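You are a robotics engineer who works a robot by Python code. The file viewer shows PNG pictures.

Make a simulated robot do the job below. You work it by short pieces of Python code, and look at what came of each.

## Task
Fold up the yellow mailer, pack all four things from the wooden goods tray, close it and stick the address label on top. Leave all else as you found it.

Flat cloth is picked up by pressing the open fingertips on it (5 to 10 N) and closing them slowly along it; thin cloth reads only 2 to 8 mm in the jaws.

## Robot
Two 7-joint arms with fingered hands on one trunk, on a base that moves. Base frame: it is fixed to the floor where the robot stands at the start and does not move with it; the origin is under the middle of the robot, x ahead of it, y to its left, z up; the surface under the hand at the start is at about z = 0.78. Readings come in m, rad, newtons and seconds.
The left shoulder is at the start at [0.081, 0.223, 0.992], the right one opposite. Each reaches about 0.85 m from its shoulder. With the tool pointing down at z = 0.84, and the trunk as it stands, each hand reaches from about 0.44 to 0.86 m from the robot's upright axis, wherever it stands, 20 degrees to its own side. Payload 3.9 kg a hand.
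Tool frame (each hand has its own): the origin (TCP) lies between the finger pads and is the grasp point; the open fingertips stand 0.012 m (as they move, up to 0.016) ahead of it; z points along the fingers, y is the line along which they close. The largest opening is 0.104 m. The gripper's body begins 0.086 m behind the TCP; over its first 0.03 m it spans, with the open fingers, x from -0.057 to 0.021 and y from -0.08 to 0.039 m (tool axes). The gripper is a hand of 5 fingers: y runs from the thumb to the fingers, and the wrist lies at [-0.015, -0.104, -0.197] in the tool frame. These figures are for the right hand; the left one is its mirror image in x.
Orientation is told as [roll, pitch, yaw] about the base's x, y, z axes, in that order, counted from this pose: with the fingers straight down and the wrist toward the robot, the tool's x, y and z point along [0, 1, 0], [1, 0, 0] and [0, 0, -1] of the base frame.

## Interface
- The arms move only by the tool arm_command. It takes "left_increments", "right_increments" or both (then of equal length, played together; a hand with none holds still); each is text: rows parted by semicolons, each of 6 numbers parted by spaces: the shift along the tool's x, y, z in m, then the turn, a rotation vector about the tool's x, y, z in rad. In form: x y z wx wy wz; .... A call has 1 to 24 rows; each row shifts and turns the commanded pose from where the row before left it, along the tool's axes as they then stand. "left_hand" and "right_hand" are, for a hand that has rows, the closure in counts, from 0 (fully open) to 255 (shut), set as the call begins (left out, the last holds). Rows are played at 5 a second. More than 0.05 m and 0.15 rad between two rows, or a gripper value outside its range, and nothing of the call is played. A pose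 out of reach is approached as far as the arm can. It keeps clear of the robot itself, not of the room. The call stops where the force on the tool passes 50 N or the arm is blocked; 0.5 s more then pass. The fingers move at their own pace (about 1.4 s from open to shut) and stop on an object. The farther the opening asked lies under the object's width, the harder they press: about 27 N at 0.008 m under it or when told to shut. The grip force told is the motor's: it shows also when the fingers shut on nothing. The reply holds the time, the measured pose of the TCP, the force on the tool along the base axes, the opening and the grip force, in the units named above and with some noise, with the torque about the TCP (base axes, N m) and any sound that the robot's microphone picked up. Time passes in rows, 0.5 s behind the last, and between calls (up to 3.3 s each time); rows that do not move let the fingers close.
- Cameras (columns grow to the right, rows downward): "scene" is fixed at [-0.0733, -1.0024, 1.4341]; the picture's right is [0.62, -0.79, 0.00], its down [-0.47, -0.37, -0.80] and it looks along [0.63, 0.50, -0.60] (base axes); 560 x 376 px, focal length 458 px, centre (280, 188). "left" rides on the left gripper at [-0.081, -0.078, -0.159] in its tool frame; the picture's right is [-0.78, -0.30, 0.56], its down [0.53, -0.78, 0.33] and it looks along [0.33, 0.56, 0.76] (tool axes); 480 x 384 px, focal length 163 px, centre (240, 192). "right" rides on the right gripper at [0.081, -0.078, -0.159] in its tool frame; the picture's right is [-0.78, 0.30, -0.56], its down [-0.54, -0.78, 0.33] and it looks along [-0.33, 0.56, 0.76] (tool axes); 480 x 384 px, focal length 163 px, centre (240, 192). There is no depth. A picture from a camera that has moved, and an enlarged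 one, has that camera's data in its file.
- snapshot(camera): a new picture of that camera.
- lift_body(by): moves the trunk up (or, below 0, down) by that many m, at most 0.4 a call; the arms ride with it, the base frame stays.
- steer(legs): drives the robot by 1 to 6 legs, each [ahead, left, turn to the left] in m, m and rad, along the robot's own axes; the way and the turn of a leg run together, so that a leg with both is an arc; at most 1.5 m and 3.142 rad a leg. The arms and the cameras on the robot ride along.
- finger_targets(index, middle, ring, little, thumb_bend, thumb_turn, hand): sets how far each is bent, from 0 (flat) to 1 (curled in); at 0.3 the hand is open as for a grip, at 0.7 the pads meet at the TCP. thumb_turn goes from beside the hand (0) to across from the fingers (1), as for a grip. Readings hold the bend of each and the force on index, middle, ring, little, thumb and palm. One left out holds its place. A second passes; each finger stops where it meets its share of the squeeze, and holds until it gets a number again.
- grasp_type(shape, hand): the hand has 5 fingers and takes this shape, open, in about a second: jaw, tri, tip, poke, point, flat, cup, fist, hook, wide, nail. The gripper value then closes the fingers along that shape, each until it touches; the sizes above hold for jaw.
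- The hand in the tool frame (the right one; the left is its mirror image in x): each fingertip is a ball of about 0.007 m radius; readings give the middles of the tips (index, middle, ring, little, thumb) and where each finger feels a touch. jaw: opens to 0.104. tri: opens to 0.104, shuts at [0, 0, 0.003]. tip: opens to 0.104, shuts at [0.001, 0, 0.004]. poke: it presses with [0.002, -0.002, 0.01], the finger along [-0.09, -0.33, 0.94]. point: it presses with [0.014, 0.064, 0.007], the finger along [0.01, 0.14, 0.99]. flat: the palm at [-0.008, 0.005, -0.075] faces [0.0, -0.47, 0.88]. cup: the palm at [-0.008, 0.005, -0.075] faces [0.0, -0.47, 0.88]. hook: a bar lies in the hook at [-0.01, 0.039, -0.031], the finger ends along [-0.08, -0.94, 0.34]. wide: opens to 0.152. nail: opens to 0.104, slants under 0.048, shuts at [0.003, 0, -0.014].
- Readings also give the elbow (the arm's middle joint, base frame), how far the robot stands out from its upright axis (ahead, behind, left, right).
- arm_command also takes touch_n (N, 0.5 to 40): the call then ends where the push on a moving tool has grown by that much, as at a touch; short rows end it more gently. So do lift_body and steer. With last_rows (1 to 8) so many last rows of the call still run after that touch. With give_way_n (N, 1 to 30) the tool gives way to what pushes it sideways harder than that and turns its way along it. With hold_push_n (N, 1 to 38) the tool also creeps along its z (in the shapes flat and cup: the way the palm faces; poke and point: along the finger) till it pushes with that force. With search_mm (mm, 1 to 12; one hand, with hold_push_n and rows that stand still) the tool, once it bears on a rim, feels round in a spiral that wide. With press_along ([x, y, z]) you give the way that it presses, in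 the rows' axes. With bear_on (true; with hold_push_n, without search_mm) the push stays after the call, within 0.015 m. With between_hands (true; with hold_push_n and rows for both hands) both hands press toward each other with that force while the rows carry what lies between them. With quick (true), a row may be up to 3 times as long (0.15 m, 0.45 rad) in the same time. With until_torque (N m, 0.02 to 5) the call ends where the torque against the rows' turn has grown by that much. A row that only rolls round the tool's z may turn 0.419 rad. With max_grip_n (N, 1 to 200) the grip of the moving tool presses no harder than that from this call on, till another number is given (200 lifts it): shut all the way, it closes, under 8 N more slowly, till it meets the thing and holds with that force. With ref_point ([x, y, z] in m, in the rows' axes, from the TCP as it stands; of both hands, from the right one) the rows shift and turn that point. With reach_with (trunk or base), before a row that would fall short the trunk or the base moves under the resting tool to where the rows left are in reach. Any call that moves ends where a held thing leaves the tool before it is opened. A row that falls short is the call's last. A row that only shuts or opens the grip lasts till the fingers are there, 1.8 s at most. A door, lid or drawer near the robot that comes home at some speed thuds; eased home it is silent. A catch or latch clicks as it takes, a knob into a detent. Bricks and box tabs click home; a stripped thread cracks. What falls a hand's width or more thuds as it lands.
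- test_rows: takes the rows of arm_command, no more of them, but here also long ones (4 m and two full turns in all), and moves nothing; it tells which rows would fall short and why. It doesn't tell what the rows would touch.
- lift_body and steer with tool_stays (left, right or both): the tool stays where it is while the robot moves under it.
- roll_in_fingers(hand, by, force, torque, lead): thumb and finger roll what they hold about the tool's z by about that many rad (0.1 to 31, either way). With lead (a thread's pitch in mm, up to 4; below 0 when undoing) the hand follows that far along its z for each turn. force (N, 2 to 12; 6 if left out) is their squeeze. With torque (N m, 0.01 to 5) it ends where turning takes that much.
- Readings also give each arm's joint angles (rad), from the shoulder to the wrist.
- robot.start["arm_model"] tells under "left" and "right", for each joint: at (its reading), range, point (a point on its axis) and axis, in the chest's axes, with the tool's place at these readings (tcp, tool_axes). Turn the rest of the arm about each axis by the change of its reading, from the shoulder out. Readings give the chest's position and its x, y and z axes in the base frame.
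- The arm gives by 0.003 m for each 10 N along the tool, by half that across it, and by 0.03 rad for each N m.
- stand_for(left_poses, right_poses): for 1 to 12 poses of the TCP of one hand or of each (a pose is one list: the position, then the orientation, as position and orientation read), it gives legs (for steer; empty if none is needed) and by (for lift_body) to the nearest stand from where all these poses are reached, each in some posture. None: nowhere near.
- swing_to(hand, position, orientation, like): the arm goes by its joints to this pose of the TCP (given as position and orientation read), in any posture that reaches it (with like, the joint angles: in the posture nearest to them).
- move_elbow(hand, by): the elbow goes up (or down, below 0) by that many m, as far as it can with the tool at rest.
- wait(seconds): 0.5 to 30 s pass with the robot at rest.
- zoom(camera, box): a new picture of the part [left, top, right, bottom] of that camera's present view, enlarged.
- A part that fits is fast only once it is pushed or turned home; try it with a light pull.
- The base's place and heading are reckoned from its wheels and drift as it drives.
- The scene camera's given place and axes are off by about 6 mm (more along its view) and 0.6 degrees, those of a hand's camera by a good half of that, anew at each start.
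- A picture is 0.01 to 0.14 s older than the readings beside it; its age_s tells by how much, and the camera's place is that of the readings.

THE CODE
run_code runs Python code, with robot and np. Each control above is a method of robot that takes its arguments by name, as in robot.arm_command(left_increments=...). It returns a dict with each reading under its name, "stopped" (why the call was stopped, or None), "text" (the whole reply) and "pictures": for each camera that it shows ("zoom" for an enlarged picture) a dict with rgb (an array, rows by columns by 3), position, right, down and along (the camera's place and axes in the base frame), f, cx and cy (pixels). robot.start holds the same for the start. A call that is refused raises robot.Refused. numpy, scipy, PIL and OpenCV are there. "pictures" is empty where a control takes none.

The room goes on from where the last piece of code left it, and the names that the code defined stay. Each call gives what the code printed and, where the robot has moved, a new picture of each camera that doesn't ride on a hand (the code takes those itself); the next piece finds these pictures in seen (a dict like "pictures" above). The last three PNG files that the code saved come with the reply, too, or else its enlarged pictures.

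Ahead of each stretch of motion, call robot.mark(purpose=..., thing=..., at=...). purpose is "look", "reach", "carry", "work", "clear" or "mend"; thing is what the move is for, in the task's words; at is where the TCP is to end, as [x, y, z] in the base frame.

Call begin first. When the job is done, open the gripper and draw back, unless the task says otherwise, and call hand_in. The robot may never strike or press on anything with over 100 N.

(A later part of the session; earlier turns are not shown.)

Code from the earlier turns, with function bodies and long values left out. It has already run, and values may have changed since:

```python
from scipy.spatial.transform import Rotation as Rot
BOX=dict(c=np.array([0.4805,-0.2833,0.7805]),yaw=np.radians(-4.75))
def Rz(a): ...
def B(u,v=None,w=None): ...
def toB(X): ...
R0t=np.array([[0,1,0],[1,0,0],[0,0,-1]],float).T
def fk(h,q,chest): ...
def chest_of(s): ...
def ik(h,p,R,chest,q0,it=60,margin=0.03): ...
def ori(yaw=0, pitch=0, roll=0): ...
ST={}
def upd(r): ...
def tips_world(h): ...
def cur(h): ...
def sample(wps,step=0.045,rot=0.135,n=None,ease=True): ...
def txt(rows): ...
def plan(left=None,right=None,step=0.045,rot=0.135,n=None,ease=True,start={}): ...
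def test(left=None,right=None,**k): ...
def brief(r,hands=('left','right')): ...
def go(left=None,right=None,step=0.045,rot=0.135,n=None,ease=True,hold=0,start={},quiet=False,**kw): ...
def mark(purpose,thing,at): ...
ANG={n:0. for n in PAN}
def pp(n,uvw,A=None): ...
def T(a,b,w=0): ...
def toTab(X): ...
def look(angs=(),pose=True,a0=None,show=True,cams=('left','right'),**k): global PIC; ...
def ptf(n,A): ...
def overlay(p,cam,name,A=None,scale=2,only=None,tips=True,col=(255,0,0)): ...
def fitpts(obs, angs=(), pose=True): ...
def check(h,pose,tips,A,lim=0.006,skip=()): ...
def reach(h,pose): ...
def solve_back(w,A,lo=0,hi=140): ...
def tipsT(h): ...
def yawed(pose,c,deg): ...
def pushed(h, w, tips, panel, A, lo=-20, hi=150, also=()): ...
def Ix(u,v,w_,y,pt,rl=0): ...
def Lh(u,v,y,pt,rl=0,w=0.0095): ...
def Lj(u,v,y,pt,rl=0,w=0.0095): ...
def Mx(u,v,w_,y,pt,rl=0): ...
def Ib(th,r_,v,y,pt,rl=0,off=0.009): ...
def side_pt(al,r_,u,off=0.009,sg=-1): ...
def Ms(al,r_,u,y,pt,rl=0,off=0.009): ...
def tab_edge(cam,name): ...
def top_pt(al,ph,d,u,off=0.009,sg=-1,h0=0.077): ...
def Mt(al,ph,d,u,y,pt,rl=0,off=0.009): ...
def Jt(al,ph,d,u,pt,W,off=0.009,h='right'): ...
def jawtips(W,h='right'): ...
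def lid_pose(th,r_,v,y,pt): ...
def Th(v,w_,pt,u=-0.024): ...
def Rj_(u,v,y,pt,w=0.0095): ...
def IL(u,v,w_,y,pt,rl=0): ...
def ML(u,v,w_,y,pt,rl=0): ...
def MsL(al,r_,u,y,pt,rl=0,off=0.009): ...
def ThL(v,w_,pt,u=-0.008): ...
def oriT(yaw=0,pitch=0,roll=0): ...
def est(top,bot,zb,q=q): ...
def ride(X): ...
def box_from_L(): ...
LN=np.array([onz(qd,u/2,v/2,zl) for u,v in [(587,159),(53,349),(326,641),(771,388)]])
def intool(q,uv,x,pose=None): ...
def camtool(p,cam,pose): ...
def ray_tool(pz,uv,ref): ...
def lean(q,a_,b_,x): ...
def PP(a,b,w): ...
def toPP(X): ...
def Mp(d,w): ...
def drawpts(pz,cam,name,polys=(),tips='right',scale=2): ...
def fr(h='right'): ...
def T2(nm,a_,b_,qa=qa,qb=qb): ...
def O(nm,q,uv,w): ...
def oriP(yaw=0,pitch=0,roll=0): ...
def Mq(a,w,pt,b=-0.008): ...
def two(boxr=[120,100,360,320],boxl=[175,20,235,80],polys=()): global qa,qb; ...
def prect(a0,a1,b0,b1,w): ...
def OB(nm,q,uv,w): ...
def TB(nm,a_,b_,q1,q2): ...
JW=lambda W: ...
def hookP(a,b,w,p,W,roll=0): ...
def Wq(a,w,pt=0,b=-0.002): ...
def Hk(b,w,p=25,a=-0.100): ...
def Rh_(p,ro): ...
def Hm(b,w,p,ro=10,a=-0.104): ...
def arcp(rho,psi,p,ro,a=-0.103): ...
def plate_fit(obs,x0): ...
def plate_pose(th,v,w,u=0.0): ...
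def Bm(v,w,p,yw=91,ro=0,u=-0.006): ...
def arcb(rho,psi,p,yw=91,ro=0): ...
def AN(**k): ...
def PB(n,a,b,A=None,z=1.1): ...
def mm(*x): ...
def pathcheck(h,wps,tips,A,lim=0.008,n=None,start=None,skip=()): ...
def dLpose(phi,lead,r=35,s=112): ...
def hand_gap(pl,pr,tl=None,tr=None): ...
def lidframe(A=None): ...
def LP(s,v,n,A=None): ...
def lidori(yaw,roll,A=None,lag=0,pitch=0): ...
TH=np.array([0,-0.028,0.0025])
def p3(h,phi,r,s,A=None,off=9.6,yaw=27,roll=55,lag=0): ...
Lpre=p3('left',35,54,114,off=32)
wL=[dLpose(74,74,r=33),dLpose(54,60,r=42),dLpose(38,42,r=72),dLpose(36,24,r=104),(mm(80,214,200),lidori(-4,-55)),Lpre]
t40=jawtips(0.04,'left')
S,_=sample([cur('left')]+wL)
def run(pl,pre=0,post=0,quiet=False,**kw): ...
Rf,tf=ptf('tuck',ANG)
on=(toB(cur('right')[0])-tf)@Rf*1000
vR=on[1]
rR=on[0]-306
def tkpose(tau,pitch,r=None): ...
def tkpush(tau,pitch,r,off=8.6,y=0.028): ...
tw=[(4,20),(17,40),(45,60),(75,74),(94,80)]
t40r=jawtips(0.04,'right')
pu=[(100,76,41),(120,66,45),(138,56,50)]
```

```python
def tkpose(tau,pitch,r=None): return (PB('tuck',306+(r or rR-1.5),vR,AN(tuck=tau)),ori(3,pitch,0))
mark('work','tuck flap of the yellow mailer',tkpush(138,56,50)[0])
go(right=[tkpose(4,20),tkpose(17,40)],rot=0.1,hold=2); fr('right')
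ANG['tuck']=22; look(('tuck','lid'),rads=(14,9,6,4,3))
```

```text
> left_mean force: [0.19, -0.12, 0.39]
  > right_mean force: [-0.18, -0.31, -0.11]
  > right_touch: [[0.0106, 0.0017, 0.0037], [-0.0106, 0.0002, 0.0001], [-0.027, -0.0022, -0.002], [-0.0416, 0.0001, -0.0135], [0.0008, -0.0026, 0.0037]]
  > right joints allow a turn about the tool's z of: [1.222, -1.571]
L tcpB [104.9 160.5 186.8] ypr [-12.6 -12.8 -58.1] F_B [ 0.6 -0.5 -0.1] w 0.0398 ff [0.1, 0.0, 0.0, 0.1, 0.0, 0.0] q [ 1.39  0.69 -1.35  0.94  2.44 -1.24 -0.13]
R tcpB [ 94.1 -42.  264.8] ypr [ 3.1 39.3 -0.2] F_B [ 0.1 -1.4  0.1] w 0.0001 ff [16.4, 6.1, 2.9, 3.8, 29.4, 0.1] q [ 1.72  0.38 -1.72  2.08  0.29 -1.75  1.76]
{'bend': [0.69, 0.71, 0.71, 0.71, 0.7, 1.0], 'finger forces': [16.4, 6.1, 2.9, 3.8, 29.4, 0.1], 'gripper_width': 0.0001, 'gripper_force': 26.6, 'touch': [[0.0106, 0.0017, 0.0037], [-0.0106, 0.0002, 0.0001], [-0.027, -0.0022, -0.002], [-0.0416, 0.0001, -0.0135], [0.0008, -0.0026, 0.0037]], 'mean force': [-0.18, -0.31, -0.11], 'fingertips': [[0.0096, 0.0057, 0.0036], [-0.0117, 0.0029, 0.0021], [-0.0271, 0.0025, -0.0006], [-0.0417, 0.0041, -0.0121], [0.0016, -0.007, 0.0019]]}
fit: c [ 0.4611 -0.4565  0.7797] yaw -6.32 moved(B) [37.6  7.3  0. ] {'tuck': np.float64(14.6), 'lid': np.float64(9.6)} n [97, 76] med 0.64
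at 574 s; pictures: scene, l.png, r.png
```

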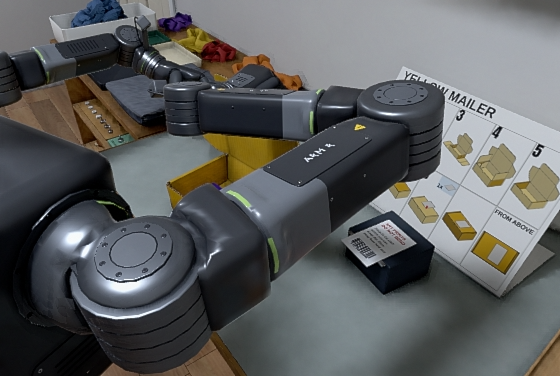

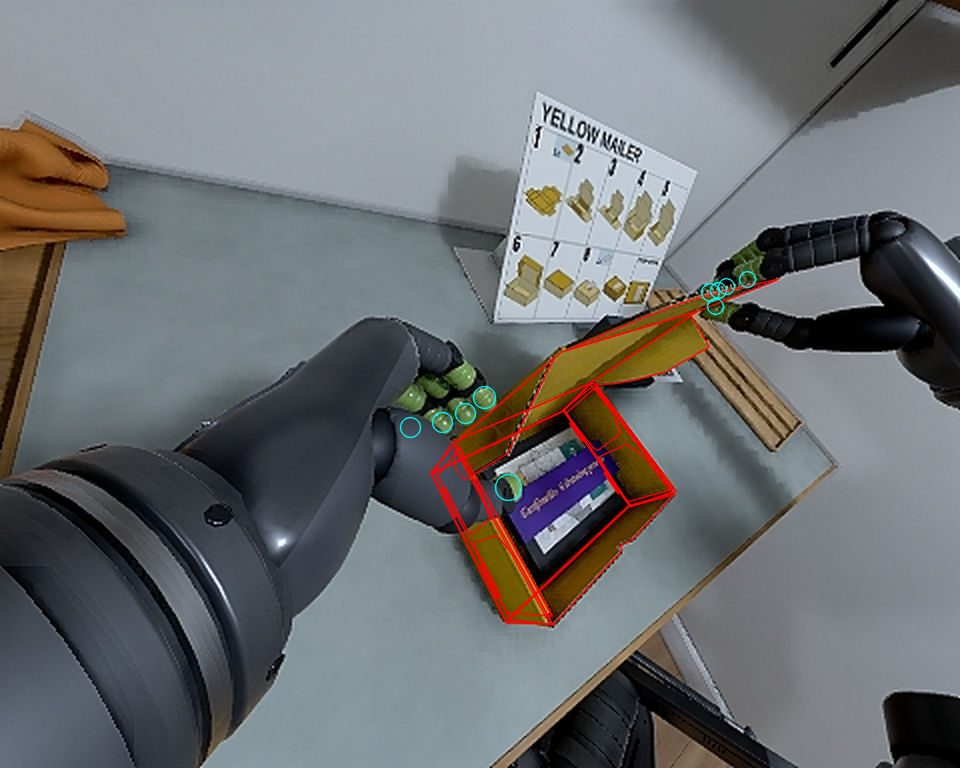

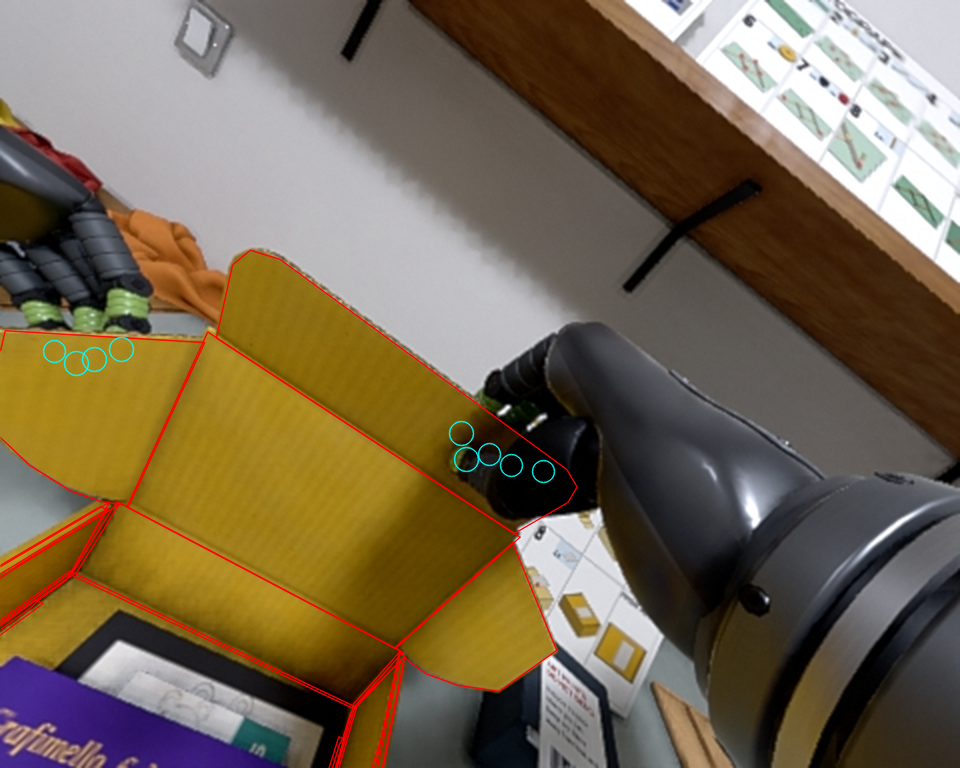

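```python
print('table',toTab(BOX['c']),{k:round(float(ANG[k]),1) for k in ('lid','tuck','dL','dR')})
print('L',np.round(toB(cur('left')[0])*1000),check('left',cur('left'),ST['left_fingertips'],ANG,0.03))
Rf,tf=ptf('tuck',ANG); on=(toB(cur('right')[0])-tf)@Rf*1000; print('tcp on tuck',np.round(on,1))
print('label in B',np.round(toB(np.array(LN))*1000)); 
for a_,l_ in ((0.295,-0.37),(0.42,-0.37),(0.295,-0.49),(0.45,-0.2),(0.45,-0.62)): print((a_,l_),np.round(toB(T(a_,l_,0))*1000))
vR=on[1]; rR=on[0]-306
def tkpose(tau,pitch,lid,r=None,yaw=9): return (PB('tuck',306+(r or rR-1),vR,AN(tuck=tau,lid=lid)),ori(yaw,pitch,0))
tw=[(38,58,9.6),(64,74,7),(92,82,3)]
for x in tw:
    ps=tkpose(*x); print(x,np.round(toB(ps[0])*1000),'reach %.2f'%reach('right',ps),check('right',ps,ST['right_fingertips'],AN(tuck=x[0],lid=x[2]),0.012),check('left',cur('left'),ST['left_fingertips'],AN(tuck=x[0],lid=x[2]),0.01))
for ph,r_ in ((35,54),(60,46),(100,38)):
    for h in ('left','right'): print(h,ph,'%.3f'%reach(h,p3(h,ph,r_,112,AN(lid=3))),end='; ')
r=test(right=[tkpose(*x) for x in tw],rot=0.1)
```

```text
table [ 0.1803 -0.1502  0.    ] {'lid': 9.6, 'tuck': 14.6, 'dL': 36.5, 'dR': 33.7}
L [ 50. 160. 187.] ['lid:idx1.0 +27in@(265,146)', 'dL:th1.0 +8in@(272,187)']
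tcp on tuck [345.1 -42.9  -0.5]
label in B [[ 155. -285.   78.]
 [  46. -255.   78.]
 [  25. -328.   78.]
 [ 134. -358.   78.]]
(0.295, -0.37) [  75. -236.    0.]
(0.42, -0.37) [ 198. -258.    0.]
(0.295, -0.49) [  54. -355.    0.]
(0.45, -0.2) [257. -96.   0.]
(0.45, -0.62) [ 184. -509.    0.]
(38, 58, 9.6) [ 47. -43. 255.] reach 0.35 ['tuck:mid1.0 -4out@(342,-54)'] ['dL:th1.0 +8in@(272,187)']
(64, 74, 7) [ 45. -43. 243.] reach 0.37 ['tuck:mid1.0 -5out@(341,-54)'] ['dL:idx1.0 +8out@(265,142)']
(92, 82, 3) [ 53. -43. 228.] reach 0.41 ['tuck:ring1.0 -6out@(340,-70)'] ['dL:idx1.0 +2out@(264,147)']
left 35 0.635; right 35 0.461; left 60 0.617; right 60 0.450; left 100 0.602; right 100 0.449; 9 rows: every row is in reach
right fingertips at the last pose, as now bent (base frame): [[0.512, -0.495, 1.013], [0.511, -0.517, 1.011], [0.51, -0.532, 1.011], [0.499, -0.548, 1.013], [0.509, -0.503, 1.001]]
at 574 s; pictures: scene
```

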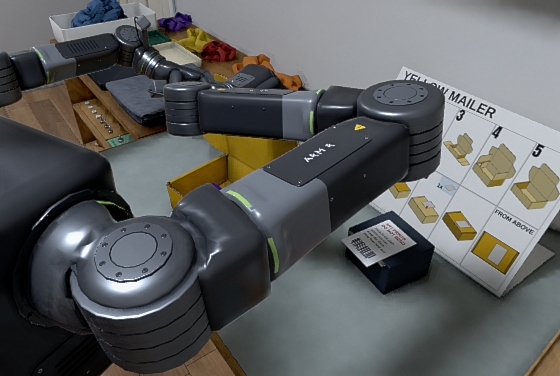

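```python
TH=np.array([0,-0.028,0.0025])
def p3(h,phi,r,s,A=None,off=9.6,yaw=21,roll=55,lag=0):
    sg=1 if h=='left' else -1; f=np.radians(phi)
    X=LP(s,sg*(110+r*np.cos(f)+off*np.sin(f)),r*np.sin(f)-off*np.cos(f),A); R=lidori(-sg*yaw,-sg*roll,A,lag)
    return (X-R@TH,R)
A3=AN(lid=3); ps=p3('left',35,54,114,A3); print(np.round(toB(ps[0])*1000),reach('left',ps))
Lwait=(ps[0]+B(-0.002,0.036,0)-B(0,0,0),lidori(-12,-55,A3))
wL=[(mm(58,186,188),lidori(-11,-56,A3)),Lwait]
pathcheck('left',wL,ST['left_fingertips'],ANG,0.012,n=6); print(check('left',Lwait,ST['left_fingertips'],AN(lid=-3),0.03))
pl=plan(right=[tkpose(*x) for x in tw],rot=0.1); n=len(pl['right']); l=plan(left=wL,n=5)['left']; pl['left']=list(l)+[np.zeros(6)]*(n-5)
t=robot.test_rows(left_increments=txt(pl['left']),right_increments=txt(pl['right'])); print(t['text'].split('\n')[0])
if 'every row is in reach' in t['text']:
    run(pl,post=2); fr('right')
    ANG.update(tuck=90,lid=4); look(('tuck','lid'),rads=(14,9,6,4,3))
```

```text
[ 93. 152. 189.] 0.6174057428712995
l 0 [ 50. 160. 187.] reach 0.58 ['dL:th1.0 +8in@(272,187)']
l 1 [ 50. 165. 187.] reach 0.58 ['dL:th1.0 +10in@(272,191)']
l 2 [ 50. 174. 187.] reach 0.57 []
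l 3 [ 54. 183. 188.] reach 0.57 []
l 4 [ 68. 187. 188.] reach 0.58 []
l 5 [ 84. 188. 188.] reach 0.59 []
l 6 [ 91. 188. 189.] reach 0.60 []
['dL:th1.0 +21out@(262,198)']
every row is in reach
  > left_mean force: [0.27, -0.01, 0.17]
  > right_mean force: [-0.57, 2.67, 7.56]
  > right_touch: [[0.004, 0.0007, 0.0039], [-0.0087, -0.0001, 0.002], [-0.0294, 0.0003, 0.0016], [-0.0427, -0.0011, -0.0127], [-0.0011, -0.0041, 0.0023]]
  > left joints allow a turn about the tool's z of: [0.349, -1.571]
  > right joints allow a turn about the tool's z of: [2.094, -3.142]
L tcpB [ 89.2 188.  187.2] ypr [ -8.8  -3.7 -55.4] F_B [0.1 0.8 0.1] w 0.0398 ff [0.1, 0.0, 0.1, 0.0, 0.0, 0.0] q [ 1.4   0.61 -1.3   0.75  2.4  -1.22 -0.22]
R tcpB [ 50.9 -42.6 232.7] ypr [ 9.1 82.9 -0.2] F_B [-0.   1.1  7.3] w 0.0003 ff [11.5, 9.0, 8.1, 2.0, 22.8, 0.0] q [ 1.38  0.28 -2.03  1.87 -0.83 -1.98  1.82]
{'bend': [0.7, 0.71, 0.71, 0.72, 0.69, 1.0], 'finger forces': [11.5, 9.0, 8.1, 2.0, 22.8, 0.0], 'gripper_width': 0.0003, 'gripper_force': 26.7, 'touch': [[0.004, 0.0007, 0.0039], [-0.0087, -0.0001, 0.002], [-0.0294, 0.0003, 0.0016], [-0.0427, -0.0011, -0.0127], [-0.0011, -0.0041, 0.0023]], 'mean force': [-0.57, 2.67, 7.56], 'fingertips': [[0.0044, 0.0052, 0.0042], [-0.0094, 0.0042, 0.0023], [-0.0294, 0.004, 0.0001], [-0.0431, 0.0037, -0.013], [-0.0001, -0.0072, 0.0019]]}
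fit: c [ 0.4626 -0.461   0.7797] yaw -6.48 moved(B) [ 1.9 -4.4  0. ] {'tuck': np.float64(86.1), 'lid': np.float64(4.4)} n [98, 24] med 0.73
at 577 s; pictures: scene, l.png, r.png
```

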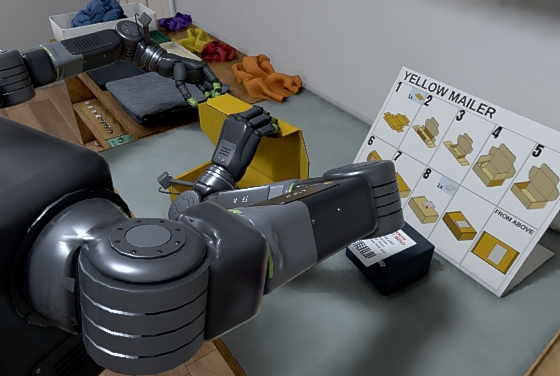

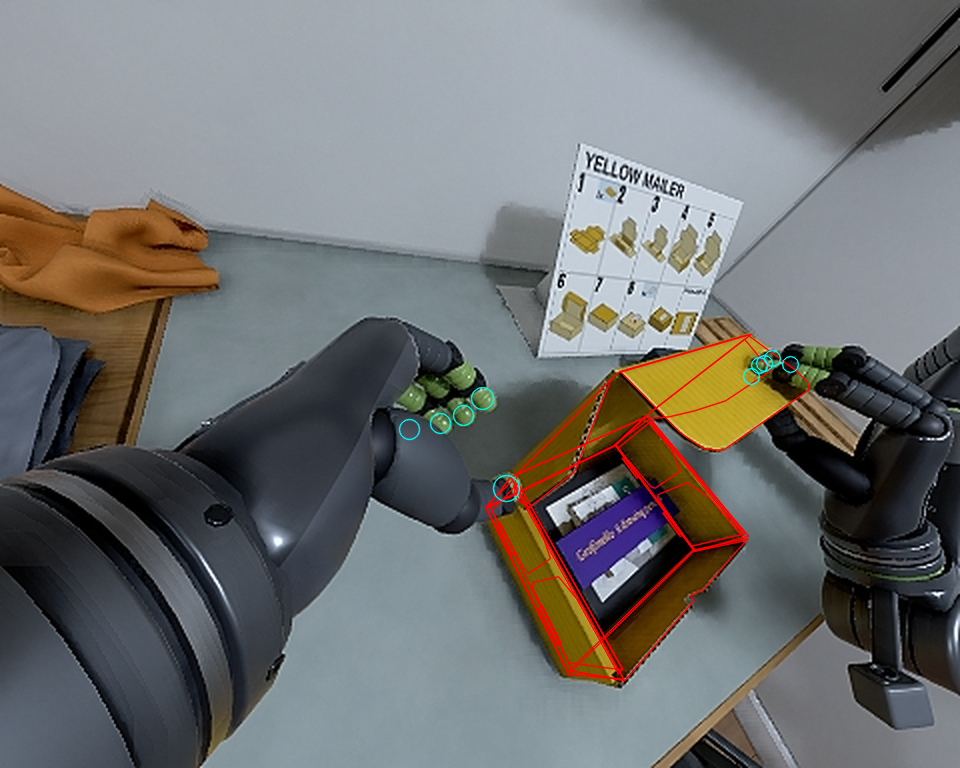

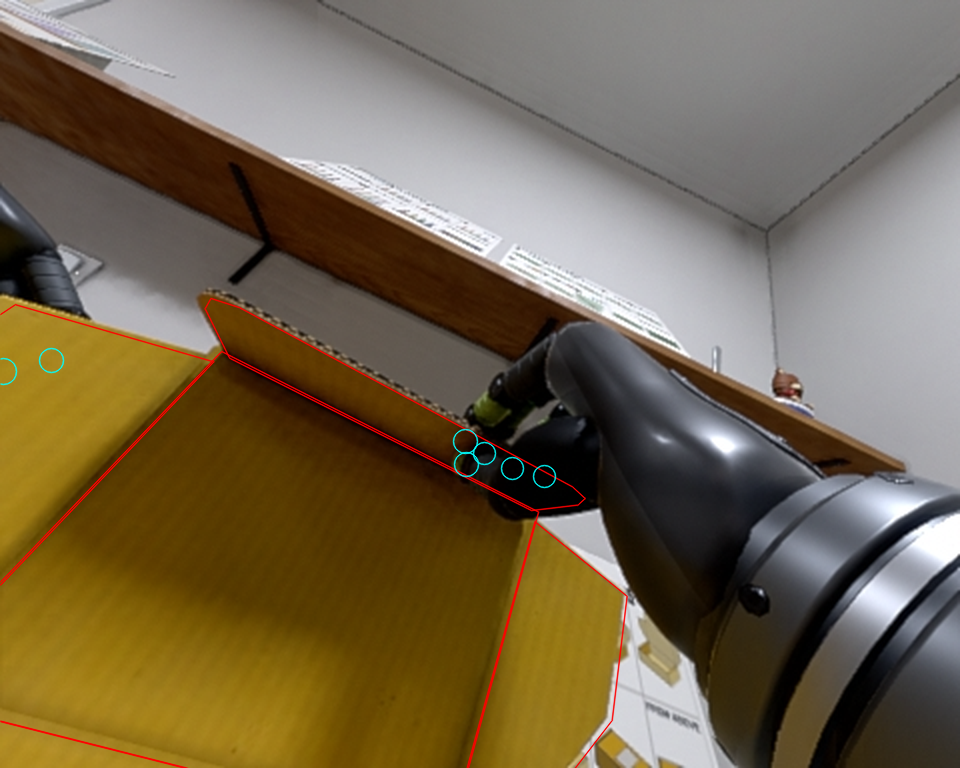

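```python
print('elbow',np.round(toB(ST['right_elbow']),3))
Rf,tf=ptf('tuck',ANG); on=(toB(cur('right')[0])-tf)@Rf*1000; print('tcp on tuck',np.round(on,1)); vR=on[1]+2
def tkpush(tau,pitch,r,lid,yaw,off=8.2,y=0.028):
    R=ori(yaw,pitch,0); X=PB('tuck',306+r,vR,AN(tuck=tau,lid=lid),z=1.1-off); return (X-R@np.array([0,y,0.004]),R)
pu=[(96,80,39,4,8),(118,70,41,3,5),(141,60,45,1.5,3)]
for x in pu:
    ps=tkpush(*x); print(x,np.round(toB(ps[0])*1000),'reach %.2f'%reach('right',ps),check('right',ps,t40r,AN(tuck=x[0],lid=x[3]),0.012))
w1=[tkpush(*pu[0])]; w2=[tkpush(*x) for x in pu[1:]]
pl={'right':list(plan(right=w1,n=4,ease=False)['right'])+list(plan(right=w2,n=7,start={'right':w1[0]})['right'])}
t=robot.test_rows(right_increments=txt(pl['right'])); print(t['text'].split('\n')[0])
if 'every row is in reach' in t['text']:
    run(pl,pre=2,post=2,right_hand=int(255*(1-0.04/0.152))); fr('right'); print('elbow',np.round(toB(ST['right_elbow']),3))
    ANG.update(tuck=130,lid=2); look(('tuck','lid'),rads=(14,9,6,4,3))
```

```text
elbow [-0.06  -0.345  0.283]
tcp on tuck [344.2 -38.1  -0.8]
(96, 80, 39, 4, 8) [ 40. -37. 206.] reach 0.41 ['tuck:mid1.0 -1out@(344,-47)']
(118, 70, 41, 3, 5) [ 37. -37. 192.] reach 0.40 ['tuck:mid1.0 -2out@(347,-47)']
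(141, 60, 45, 1.5, 3) [ 41. -37. 178.] reach 0.39 ['tuck:mid1.0 -1out@(352,-47)']
every row is in reach
  > left_mean force: [0.04, -0.19, -0.1]
  > right_mean force: [-0.96, 0.79, 2.31]
  > right_touch: [-, [-0.0168, 0.0241, 0.0116], -, -, -]
  > right joints allow a turn about the tool's z of: [1.222, -4.014]
L tcpB [ 88.1 191.7 187.2] ypr [ -8.6  -3.7 -55.4] F_B [-1.   0.4  0.7] w 0.0398 ff [0.0, 0.0, 0.1, 0.0, 0.0, 0.1] q [ 1.4   0.61 -1.3   0.74  2.4  -1.22 -0.22]
R tcpB [ 40.6 -37.1 173.6] ypr [ 2.6 59.6  0. ] F_B [-1.3  0.1  2.1] w 0.04 ff [0.0, 2.3, 0.0, 0.1, 0.0, 0.0] q [ 1.02  0.28 -1.57  1.92 -0.74 -1.83  1.51]
{'bend': [0.54, 0.56, 0.54, 0.54, 0.54, 1.0], 'finger forces': [0.0, 2.3, 0.0, 0.1, 0.0, 0.0], 'gripper_width': 0.04, 'gripper_force': 0.1, 'touch': [None, [-0.0168, 0.0241, 0.0116], None, None, None], 'mean force': [-0.96, 0.79, 2.31], 'fingertips': [[0.006, 0.0263, 0.0043], [-0.0111, 0.0253, 0.003], [-0.0263, 0.0278, 0.0002], [-0.0433, 0.0305, -0.0122], [0.0001, -0.0282, 0.0032]]}
elbow [-0.102 -0.357  0.186]
fit: c [ 0.4638 -0.4559  0.7797] yaw -6.02 moved(B) [0.7 5.3 0. ] {'tuck': np.float64(137.7), 'lid': np.float64(-5.2)} n [121, 57] med 1.04
at 582 s; pictures: scene, l.png, r.png
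```

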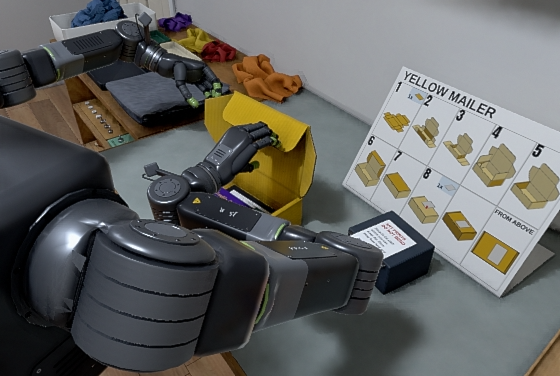

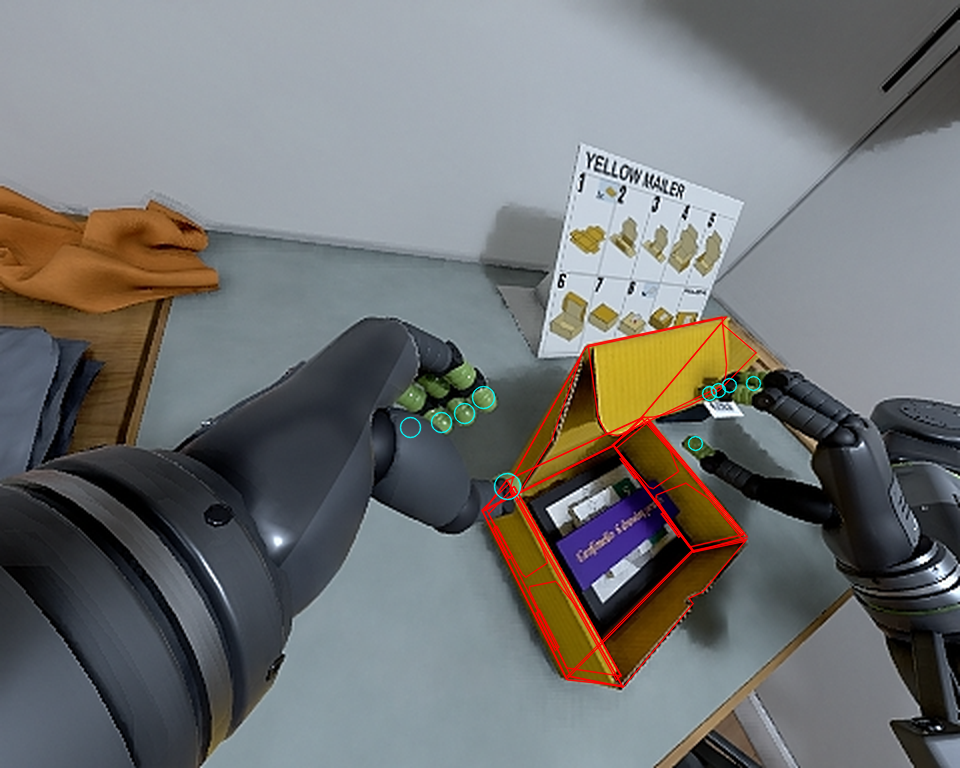

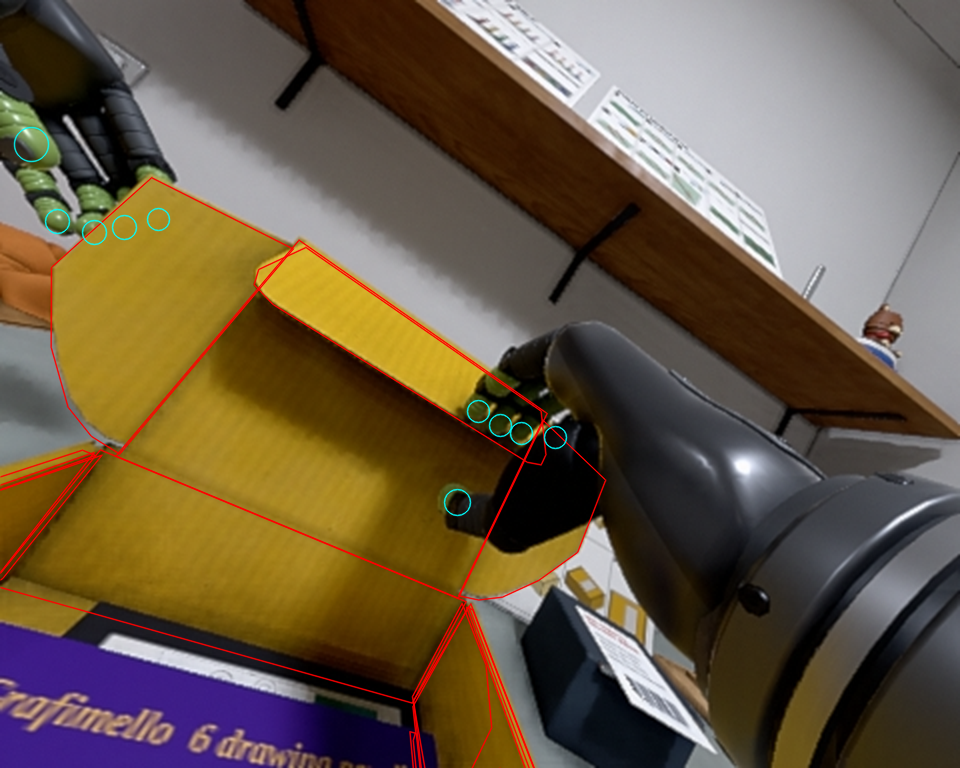

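```python
def elbows(h,wps,n=10,q=None,start=None):
    q=np.array(q if q is not None else ST[h+'_joint angles']); S,_=sample([start or cur(h)]+list(wps),n=n); out=[]
    for ps in S:
        q,e=ik(h,*ps,chest_of(ST),q); print('  el',np.round(toB(fk(h,q,chest_of(ST))[2][3])*1000),'wr',np.round(toB(ps[0]+ps[1]@[-0.015 if h=='right' else 0.015,-0.104,-0.197])*1000),np.round(q,2),'e%.3f'%e)
    return q
Rf,tf=ptf('tuck',ANG); print('mid tip on tuck',np.round((toB(tips_world('right')[1])-tf)@Rf*1000,1))
A1=AN(lid=-1,tuck=74)
def tkp(tau,pitch,r,lid,v,yaw=3,roll=0):
    R=ori(yaw,pitch,roll); X=PB('tuck',306+r,v,AN(tuck=tau,lid=lid),z=1.1-9); return (X-R@np.array([0,0.028,0.004]),R)
ps=p3('right',34,54,114,A1); Rwait=(ps[0]+B(0.004,-0.026,0)-B(0,0,0),ps[1])
wR=[tkp(112,56,55,-3,-42),tkp(78,46,56,-1,-58,4,4),(mm(30,-115,252),ori(6,30,18)),(mm(48,-200,228),lidori(12,42,A1)),Rwait]
pathcheck('right',wR,ST['right_fingertips'],A1,0.012)
elbows('right',wR); r=test(right=wR)
```

```text
mid tip on tuck [370.7 -53.2  -8.8]
r 0 [ 40. -43. 174.] reach 0.40 ['tuck:mid0.5 +6in@(372,-53)']
r 1 [ 33. -43. 199.] reach 0.37 ['tuck:mid0.7 -8in@(374,-53)']
r 2 [ 29. -52. 228.] reach 0.35 ['tuck:ring1.0 -8in@(362,-78)']
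r 3 [ 28. -67. 241.] reach 0.32 ['tuck:mid1.0 -3out@(364,-78)']
r 4 [ 28. -88. 248.] reach 0.30 ['tuck:mid1.0 +2out@(364,-99)']
r 5 [  29. -109.  252.] reach 0.29 ['tuck:idx1.0 +7out@(364,-104)']
r 6 [  31. -127.  252.] reach 0.28 []
r 7 [  34. -146.  250.] reach 0.28 []
r 8 [  37. -163.  247.] reach 0.29 []
r 9 [  40. -179.  243.] reach 0.31 []
r 10 [  43. -192.  238.] reach 0.34 []
r 11 [  47. -199.  231.] reach 0.36 []
r 12 [  60. -197.  218.] reach 0.40 []
r 13 [  91. -185.  197.] reach 0.44 []
r 14 [ 106. -178.  188.] reach 0.47 []
  el [-108. -360.  186.] wr [-182.  -66.  184.] [ 1.02  0.29 -1.57  1.92 -0.74 -1.83  1.51] e0.000
  el [ -99. -358.  199.] wr [-188.  -72.  239.] [ 1.06  0.29 -1.48  2.04 -0.6  -1.87  1.4 ] e0.000
  el [ -94. -373.  209.] wr [-182.  -98.  303.] [ 1.08  0.34 -1.29  2.17 -0.36 -1.89  1.35] e0.000
  el [-100. -408.  208.] wr [-168. -144.  340.] [ 1.04  0.44 -1.1   2.28 -0.13 -1.85  1.37] e0.000
  el [-112. -451.  206.] wr [-148. -194.  364.] [ 0.98  0.56 -0.89  2.35  0.13 -1.75  1.4 ] e0.000
  el [-130. -494.  209.] wr [-120. -244.  379.] [ 0.91  0.69 -0.7   2.34  0.44 -1.6   1.39] e0.000
  el [-151. -532.  217.] wr [ -86. -291.  388.] [ 0.84  0.81 -0.54  2.28  0.75 -1.45  1.33] e0.000
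  el [-168. -557.  223.] wr [ -48. -332.  387.] [ 0.78  0.89 -0.44  2.16  1.04 -1.32  1.2 ] e0.000
  el [-177. -564.  220.] wr [  -9. -362.  371.] [ 0.73  0.91 -0.38  2.01  1.28 -1.24  1.04] e0.000
  el [-171. -539.  197.] wr [  51. -374.  320.] [ 0.71  0.81 -0.38  1.75  1.46 -1.13  0.76] e0.000
  el [-164. -519.  185.] wr [  81. -374.  292.] [ 0.72  0.73 -0.38  1.6   1.54 -1.11  0.61] e0.000
14 rows: every row is in reach
right fingertips at the last pose, as now bent (base frame): [[0.577, -0.631, 0.967], [0.577, -0.64, 0.953], [0.581, -0.652, 0.941], [0.587, -0.669, 0.934], [0.524, -0.649, 0.968]]
at 582 s; pictures: scene
```

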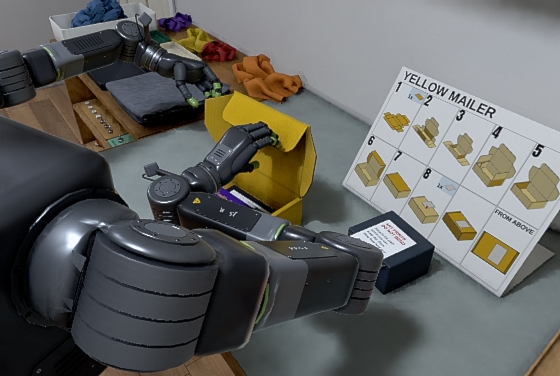

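```python
mark('reach','right dust flap of the yellow mailer',Rwait[0])
go(right=wR,step=0.03); print('elbow',np.round(toB(ST['right_elbow']),3))
ANG.update(tuck=75,lid=-1); look(('tuck','lid','dL','dR'),rads=(14,9,6,4,3))
```

```text
> right joints allow a turn about the tool's z of: [2.269, -1.745]
L tcpB [ 87.8 183.4 185.6] ypr [ -9.3  -3.6 -55.2] F_B [-0.4  0.2 -1.6] w 0.0398 ff [0.0, 0.0, 0.0, 0.0, 0.0, 0.0] q [ 1.4   0.61 -1.3   0.75  2.4  -1.22 -0.22]
R tcpB [ 109.  -178.   187.8] ypr [ 12.4 -10.2  57. ] F_B [-0.5 -0.2 -0.3] w 0.0398 ff [0.0, 0.0, 0.0, 0.0, 0.0, 0.0] q [ 0.66  0.54 -0.14  1.6   1.35 -1.32  0.58]
elbow [-0.167 -0.47   0.148]
fit: c [ 0.4625 -0.4626  0.7797] yaw -6.51 moved(B) [-0.7 -6.8  0. ] {'tuck': np.float64(72.6), 'lid': np.float64(-1.8), 'dL': np.float64(33.4), 'dR': np.float64(33.7)} n [116, 101] med 0.54
at 587 s; pictures: scene, l.png, r.png
```

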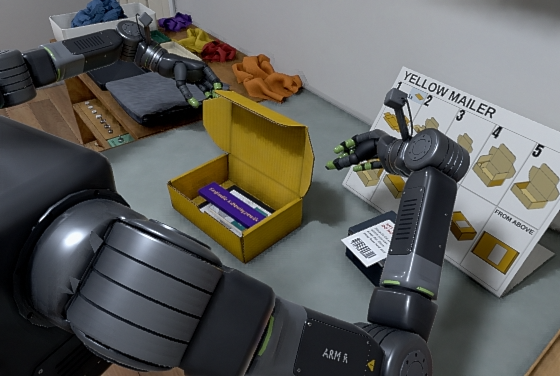

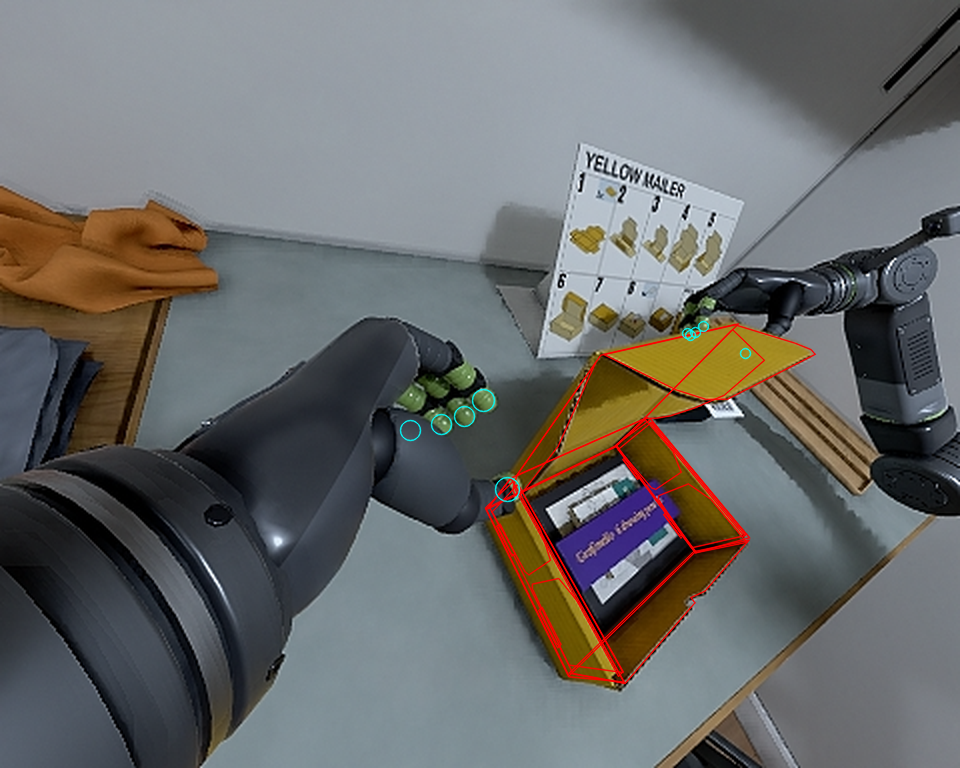

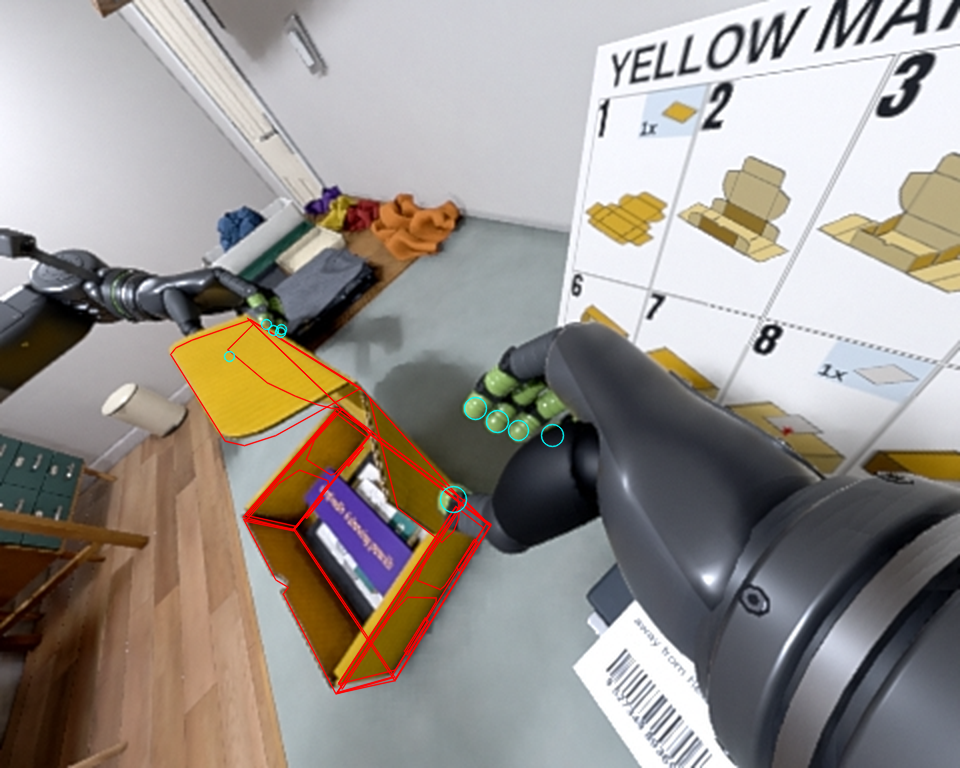

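```python
za=robot.zoom(camera='right',box=[65,150,265,355])['pictures']['zoom']; overlay(za,'right','a.png',tips=False)
zb=robot.zoom(camera='left',box=[225,155,425,355])['pictures']['zoom']; overlay(zb,'left','b.png',tips=False)
zs=robot.zoom(camera='scene',box=[130,80,360,270])['pictures']['zoom']; overlay(zs,'scene','s.png')
```

```text
at 587 s; pictures: a.png, b.png, s.png
```

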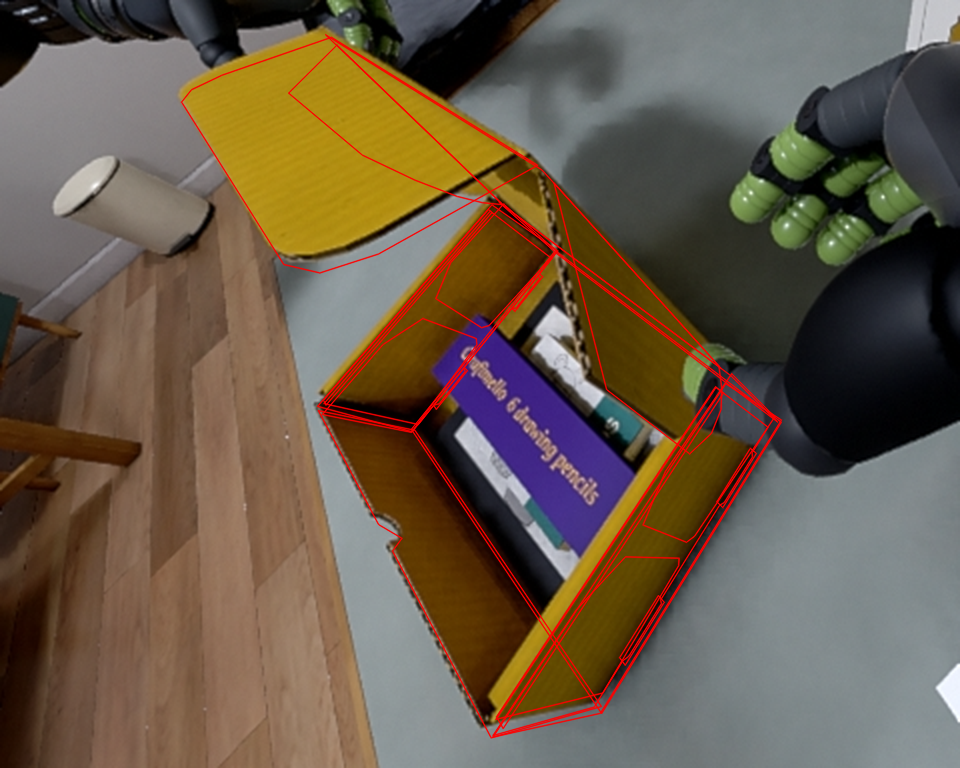

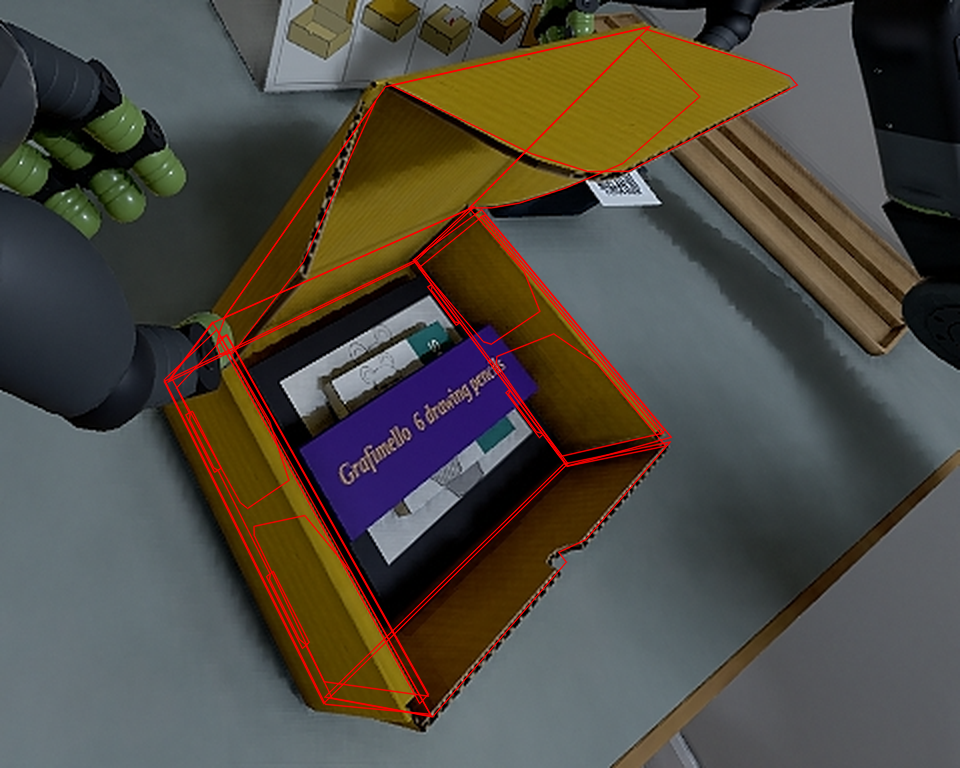

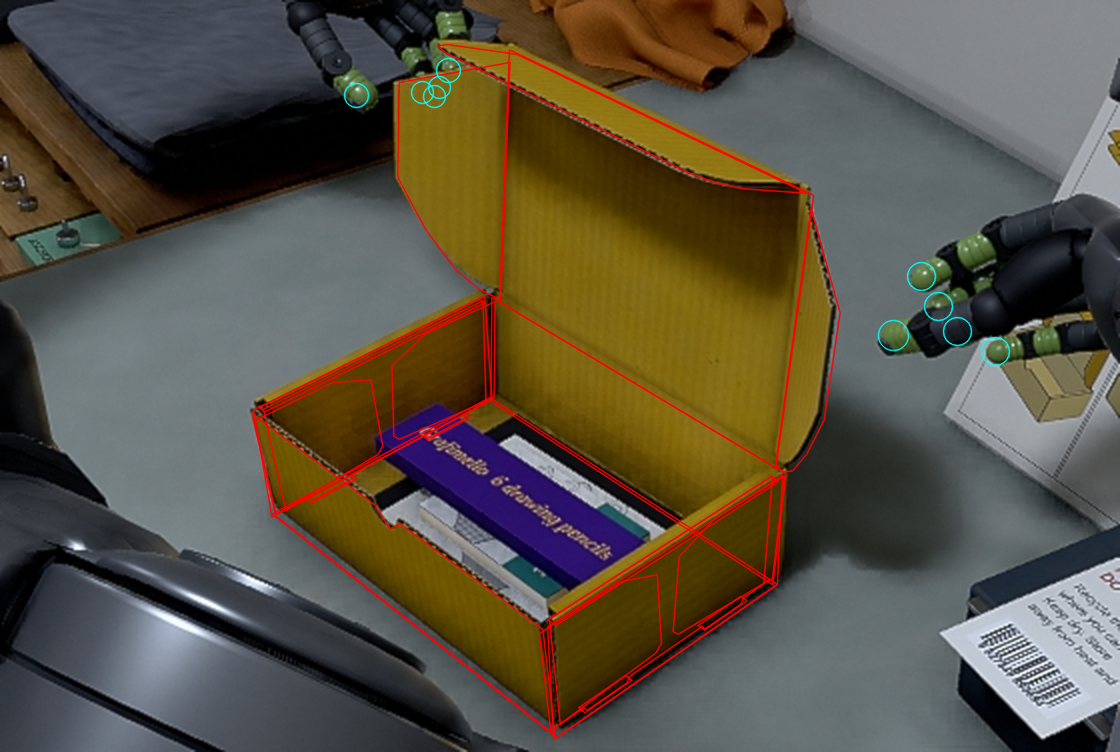

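```python
obs=[('right',za,'front',(-152,-117),(484,723)),('right',za,'front',(-152,117),(318,404)),('right',za,'front',(-152,10),(376,516)),('right',za,'front',(-152,-10),(394,548)),
     ('right',za,'dR',(277,-172.5),(582,369)),('right',za,'lid',(306,-110),(534,163)),('right',za,'tuck',(373.5,-86),(284,259)),
     ('left',zb,'front',(-152,117),(422,726)),('left',zb,'front',(-152,-117),(667,443)),('left',zb,'dL',(277,172.5),(305,274)),('left',zb,'lid',(306,110),(379,87))]
fitpts(obs,angs=('lid','tuck','dL','dR','front'))
overlay(za,'right','a.png',tips=False); overlay(zb,'left','b.png',tips=False)
print('L',np.round(toB(cur('left')[0])*1000,1),'R',np.round(toB(cur('right')[0])*1000,1), toTab(BOX['c']))
```

```text
pts: c [ 0.4708 -0.4577  0.7797] yaw -6.25 {'lid': 0.8, 'tuck': 72.4, 'dL': 39.1, 'dR': 38.7, 'front': 81.3} res [ 1.9  0.2 -0.6  1.1  0.3  0.6 -1.8 -2.5  1.5  4.2 -0.2 -1.8  0.6 -0.5  0.6  0.3 -1.4  0.8 -0.5  1.  -2.4  0.2]
L [ 80.  184.8 185.6] R [ 102.6 -176.5  187.8] [ 0.1899 -0.1486  0.    ]
at 587 s; pictures: a.png, b.png
```

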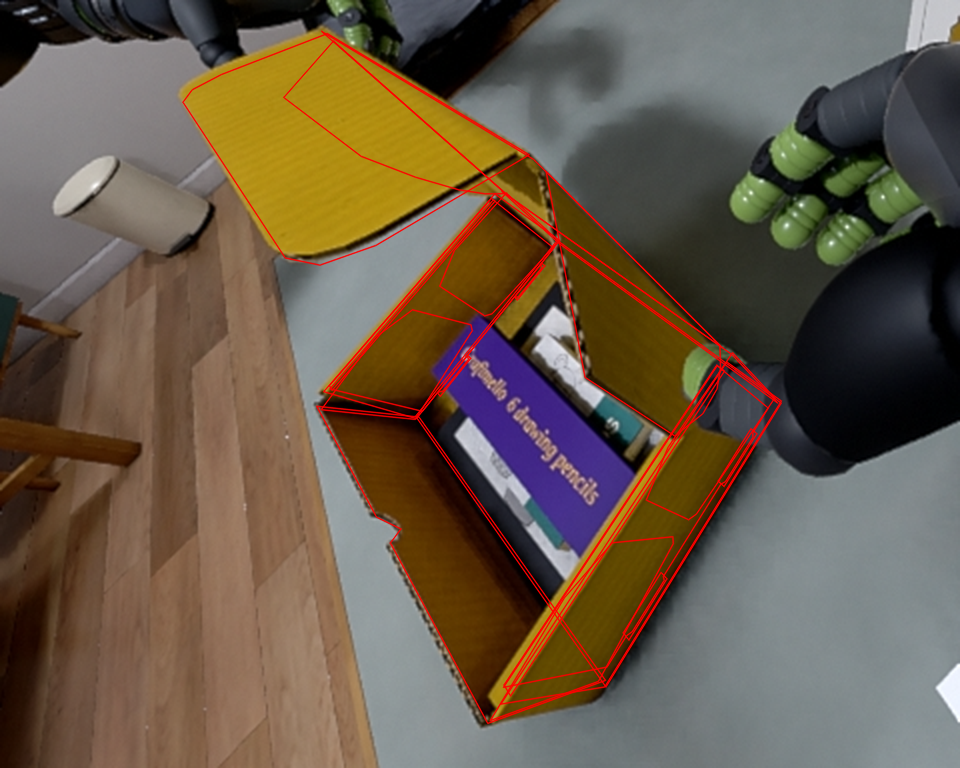

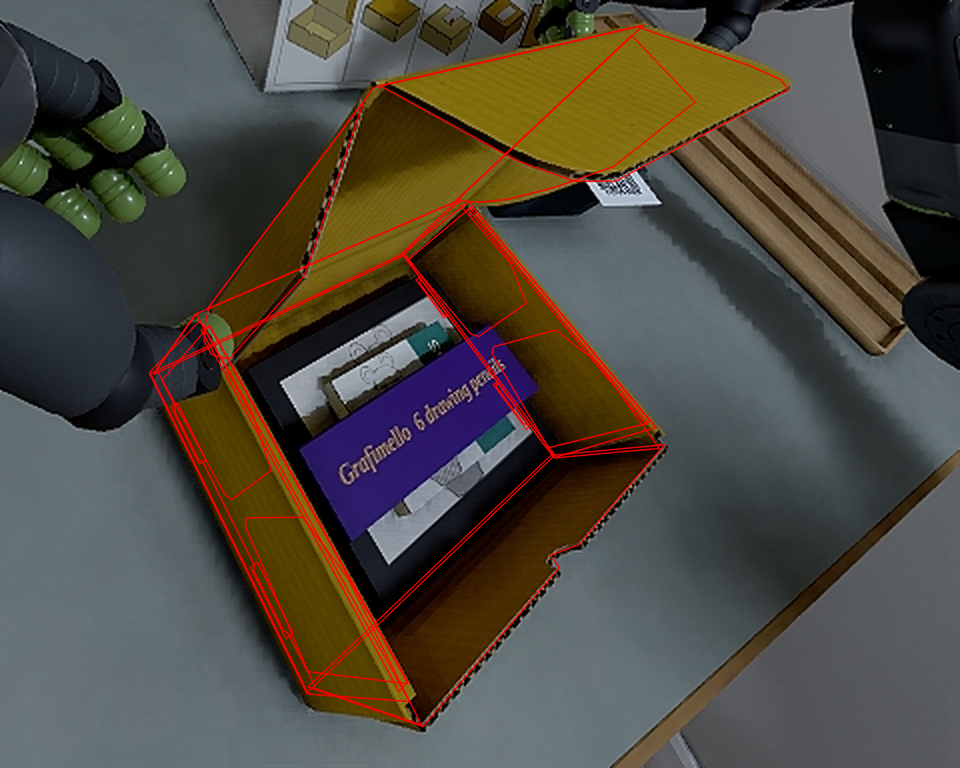

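```python
ANG['front']=87
obs2=obs+[('right',za,'base',(-80,-120.5),(600,700)),('left',zb,'base',(-80,120.5),(316,705))]
fitpts(obs2,angs=('lid','tuck','dL','dR'))
overlay(za,'right','a.png',tips=False); overlay(zb,'left','b.png',tips=False)
print('L',np.round(toB(cur('left')[0])*1000,1),'R',np.round(toB(cur('right')[0])*1000,1), toTab(BOX['c']))
for n,uv in (('lid',(151.5,0)),('lid',(306,0)),('tuck',(373.5,0)),('dL',(277,172.5)),('dR',(277,-172.5))): print(n,uv,np.round(pp(n,np.array([*uv,1.1])/1000)*1000,1))
```

```text
pts: c [ 0.4645 -0.4573  0.7797] yaw -6.2 {'lid': -1.5, 'tuck': 74.0, 'dL': 37.7, 'dR': 37.4} res [ 2.5 -0.7 -0.5  0.5  0.6 -0.1 -1.4 -3.3  1.7  4.6  0.5 -1.2  0.9 -0.7  0.7 -1.4 -1.5 -0.4 -0.4  0.8 -2.5  0.9 -0.8  2.1 -0.5  3.9]
L [ 86.4 185.  185.6] R [ 108.7 -176.3  187.8] [ 0.1838 -0.15    0.    ]
lid (151.5, 0) [85.3  0.  73.3]
lid (306, 0) [102.8   0.  226.8]
tuck (373.5, 0) [ 40.5   0.  252.6]
dL (277, 172.5) [ 61.6 159.5 202.3]
dR (277, -172.5) [  61.8 -159.6  202.3]
at 587 s; pictures: a.png, b.png
```

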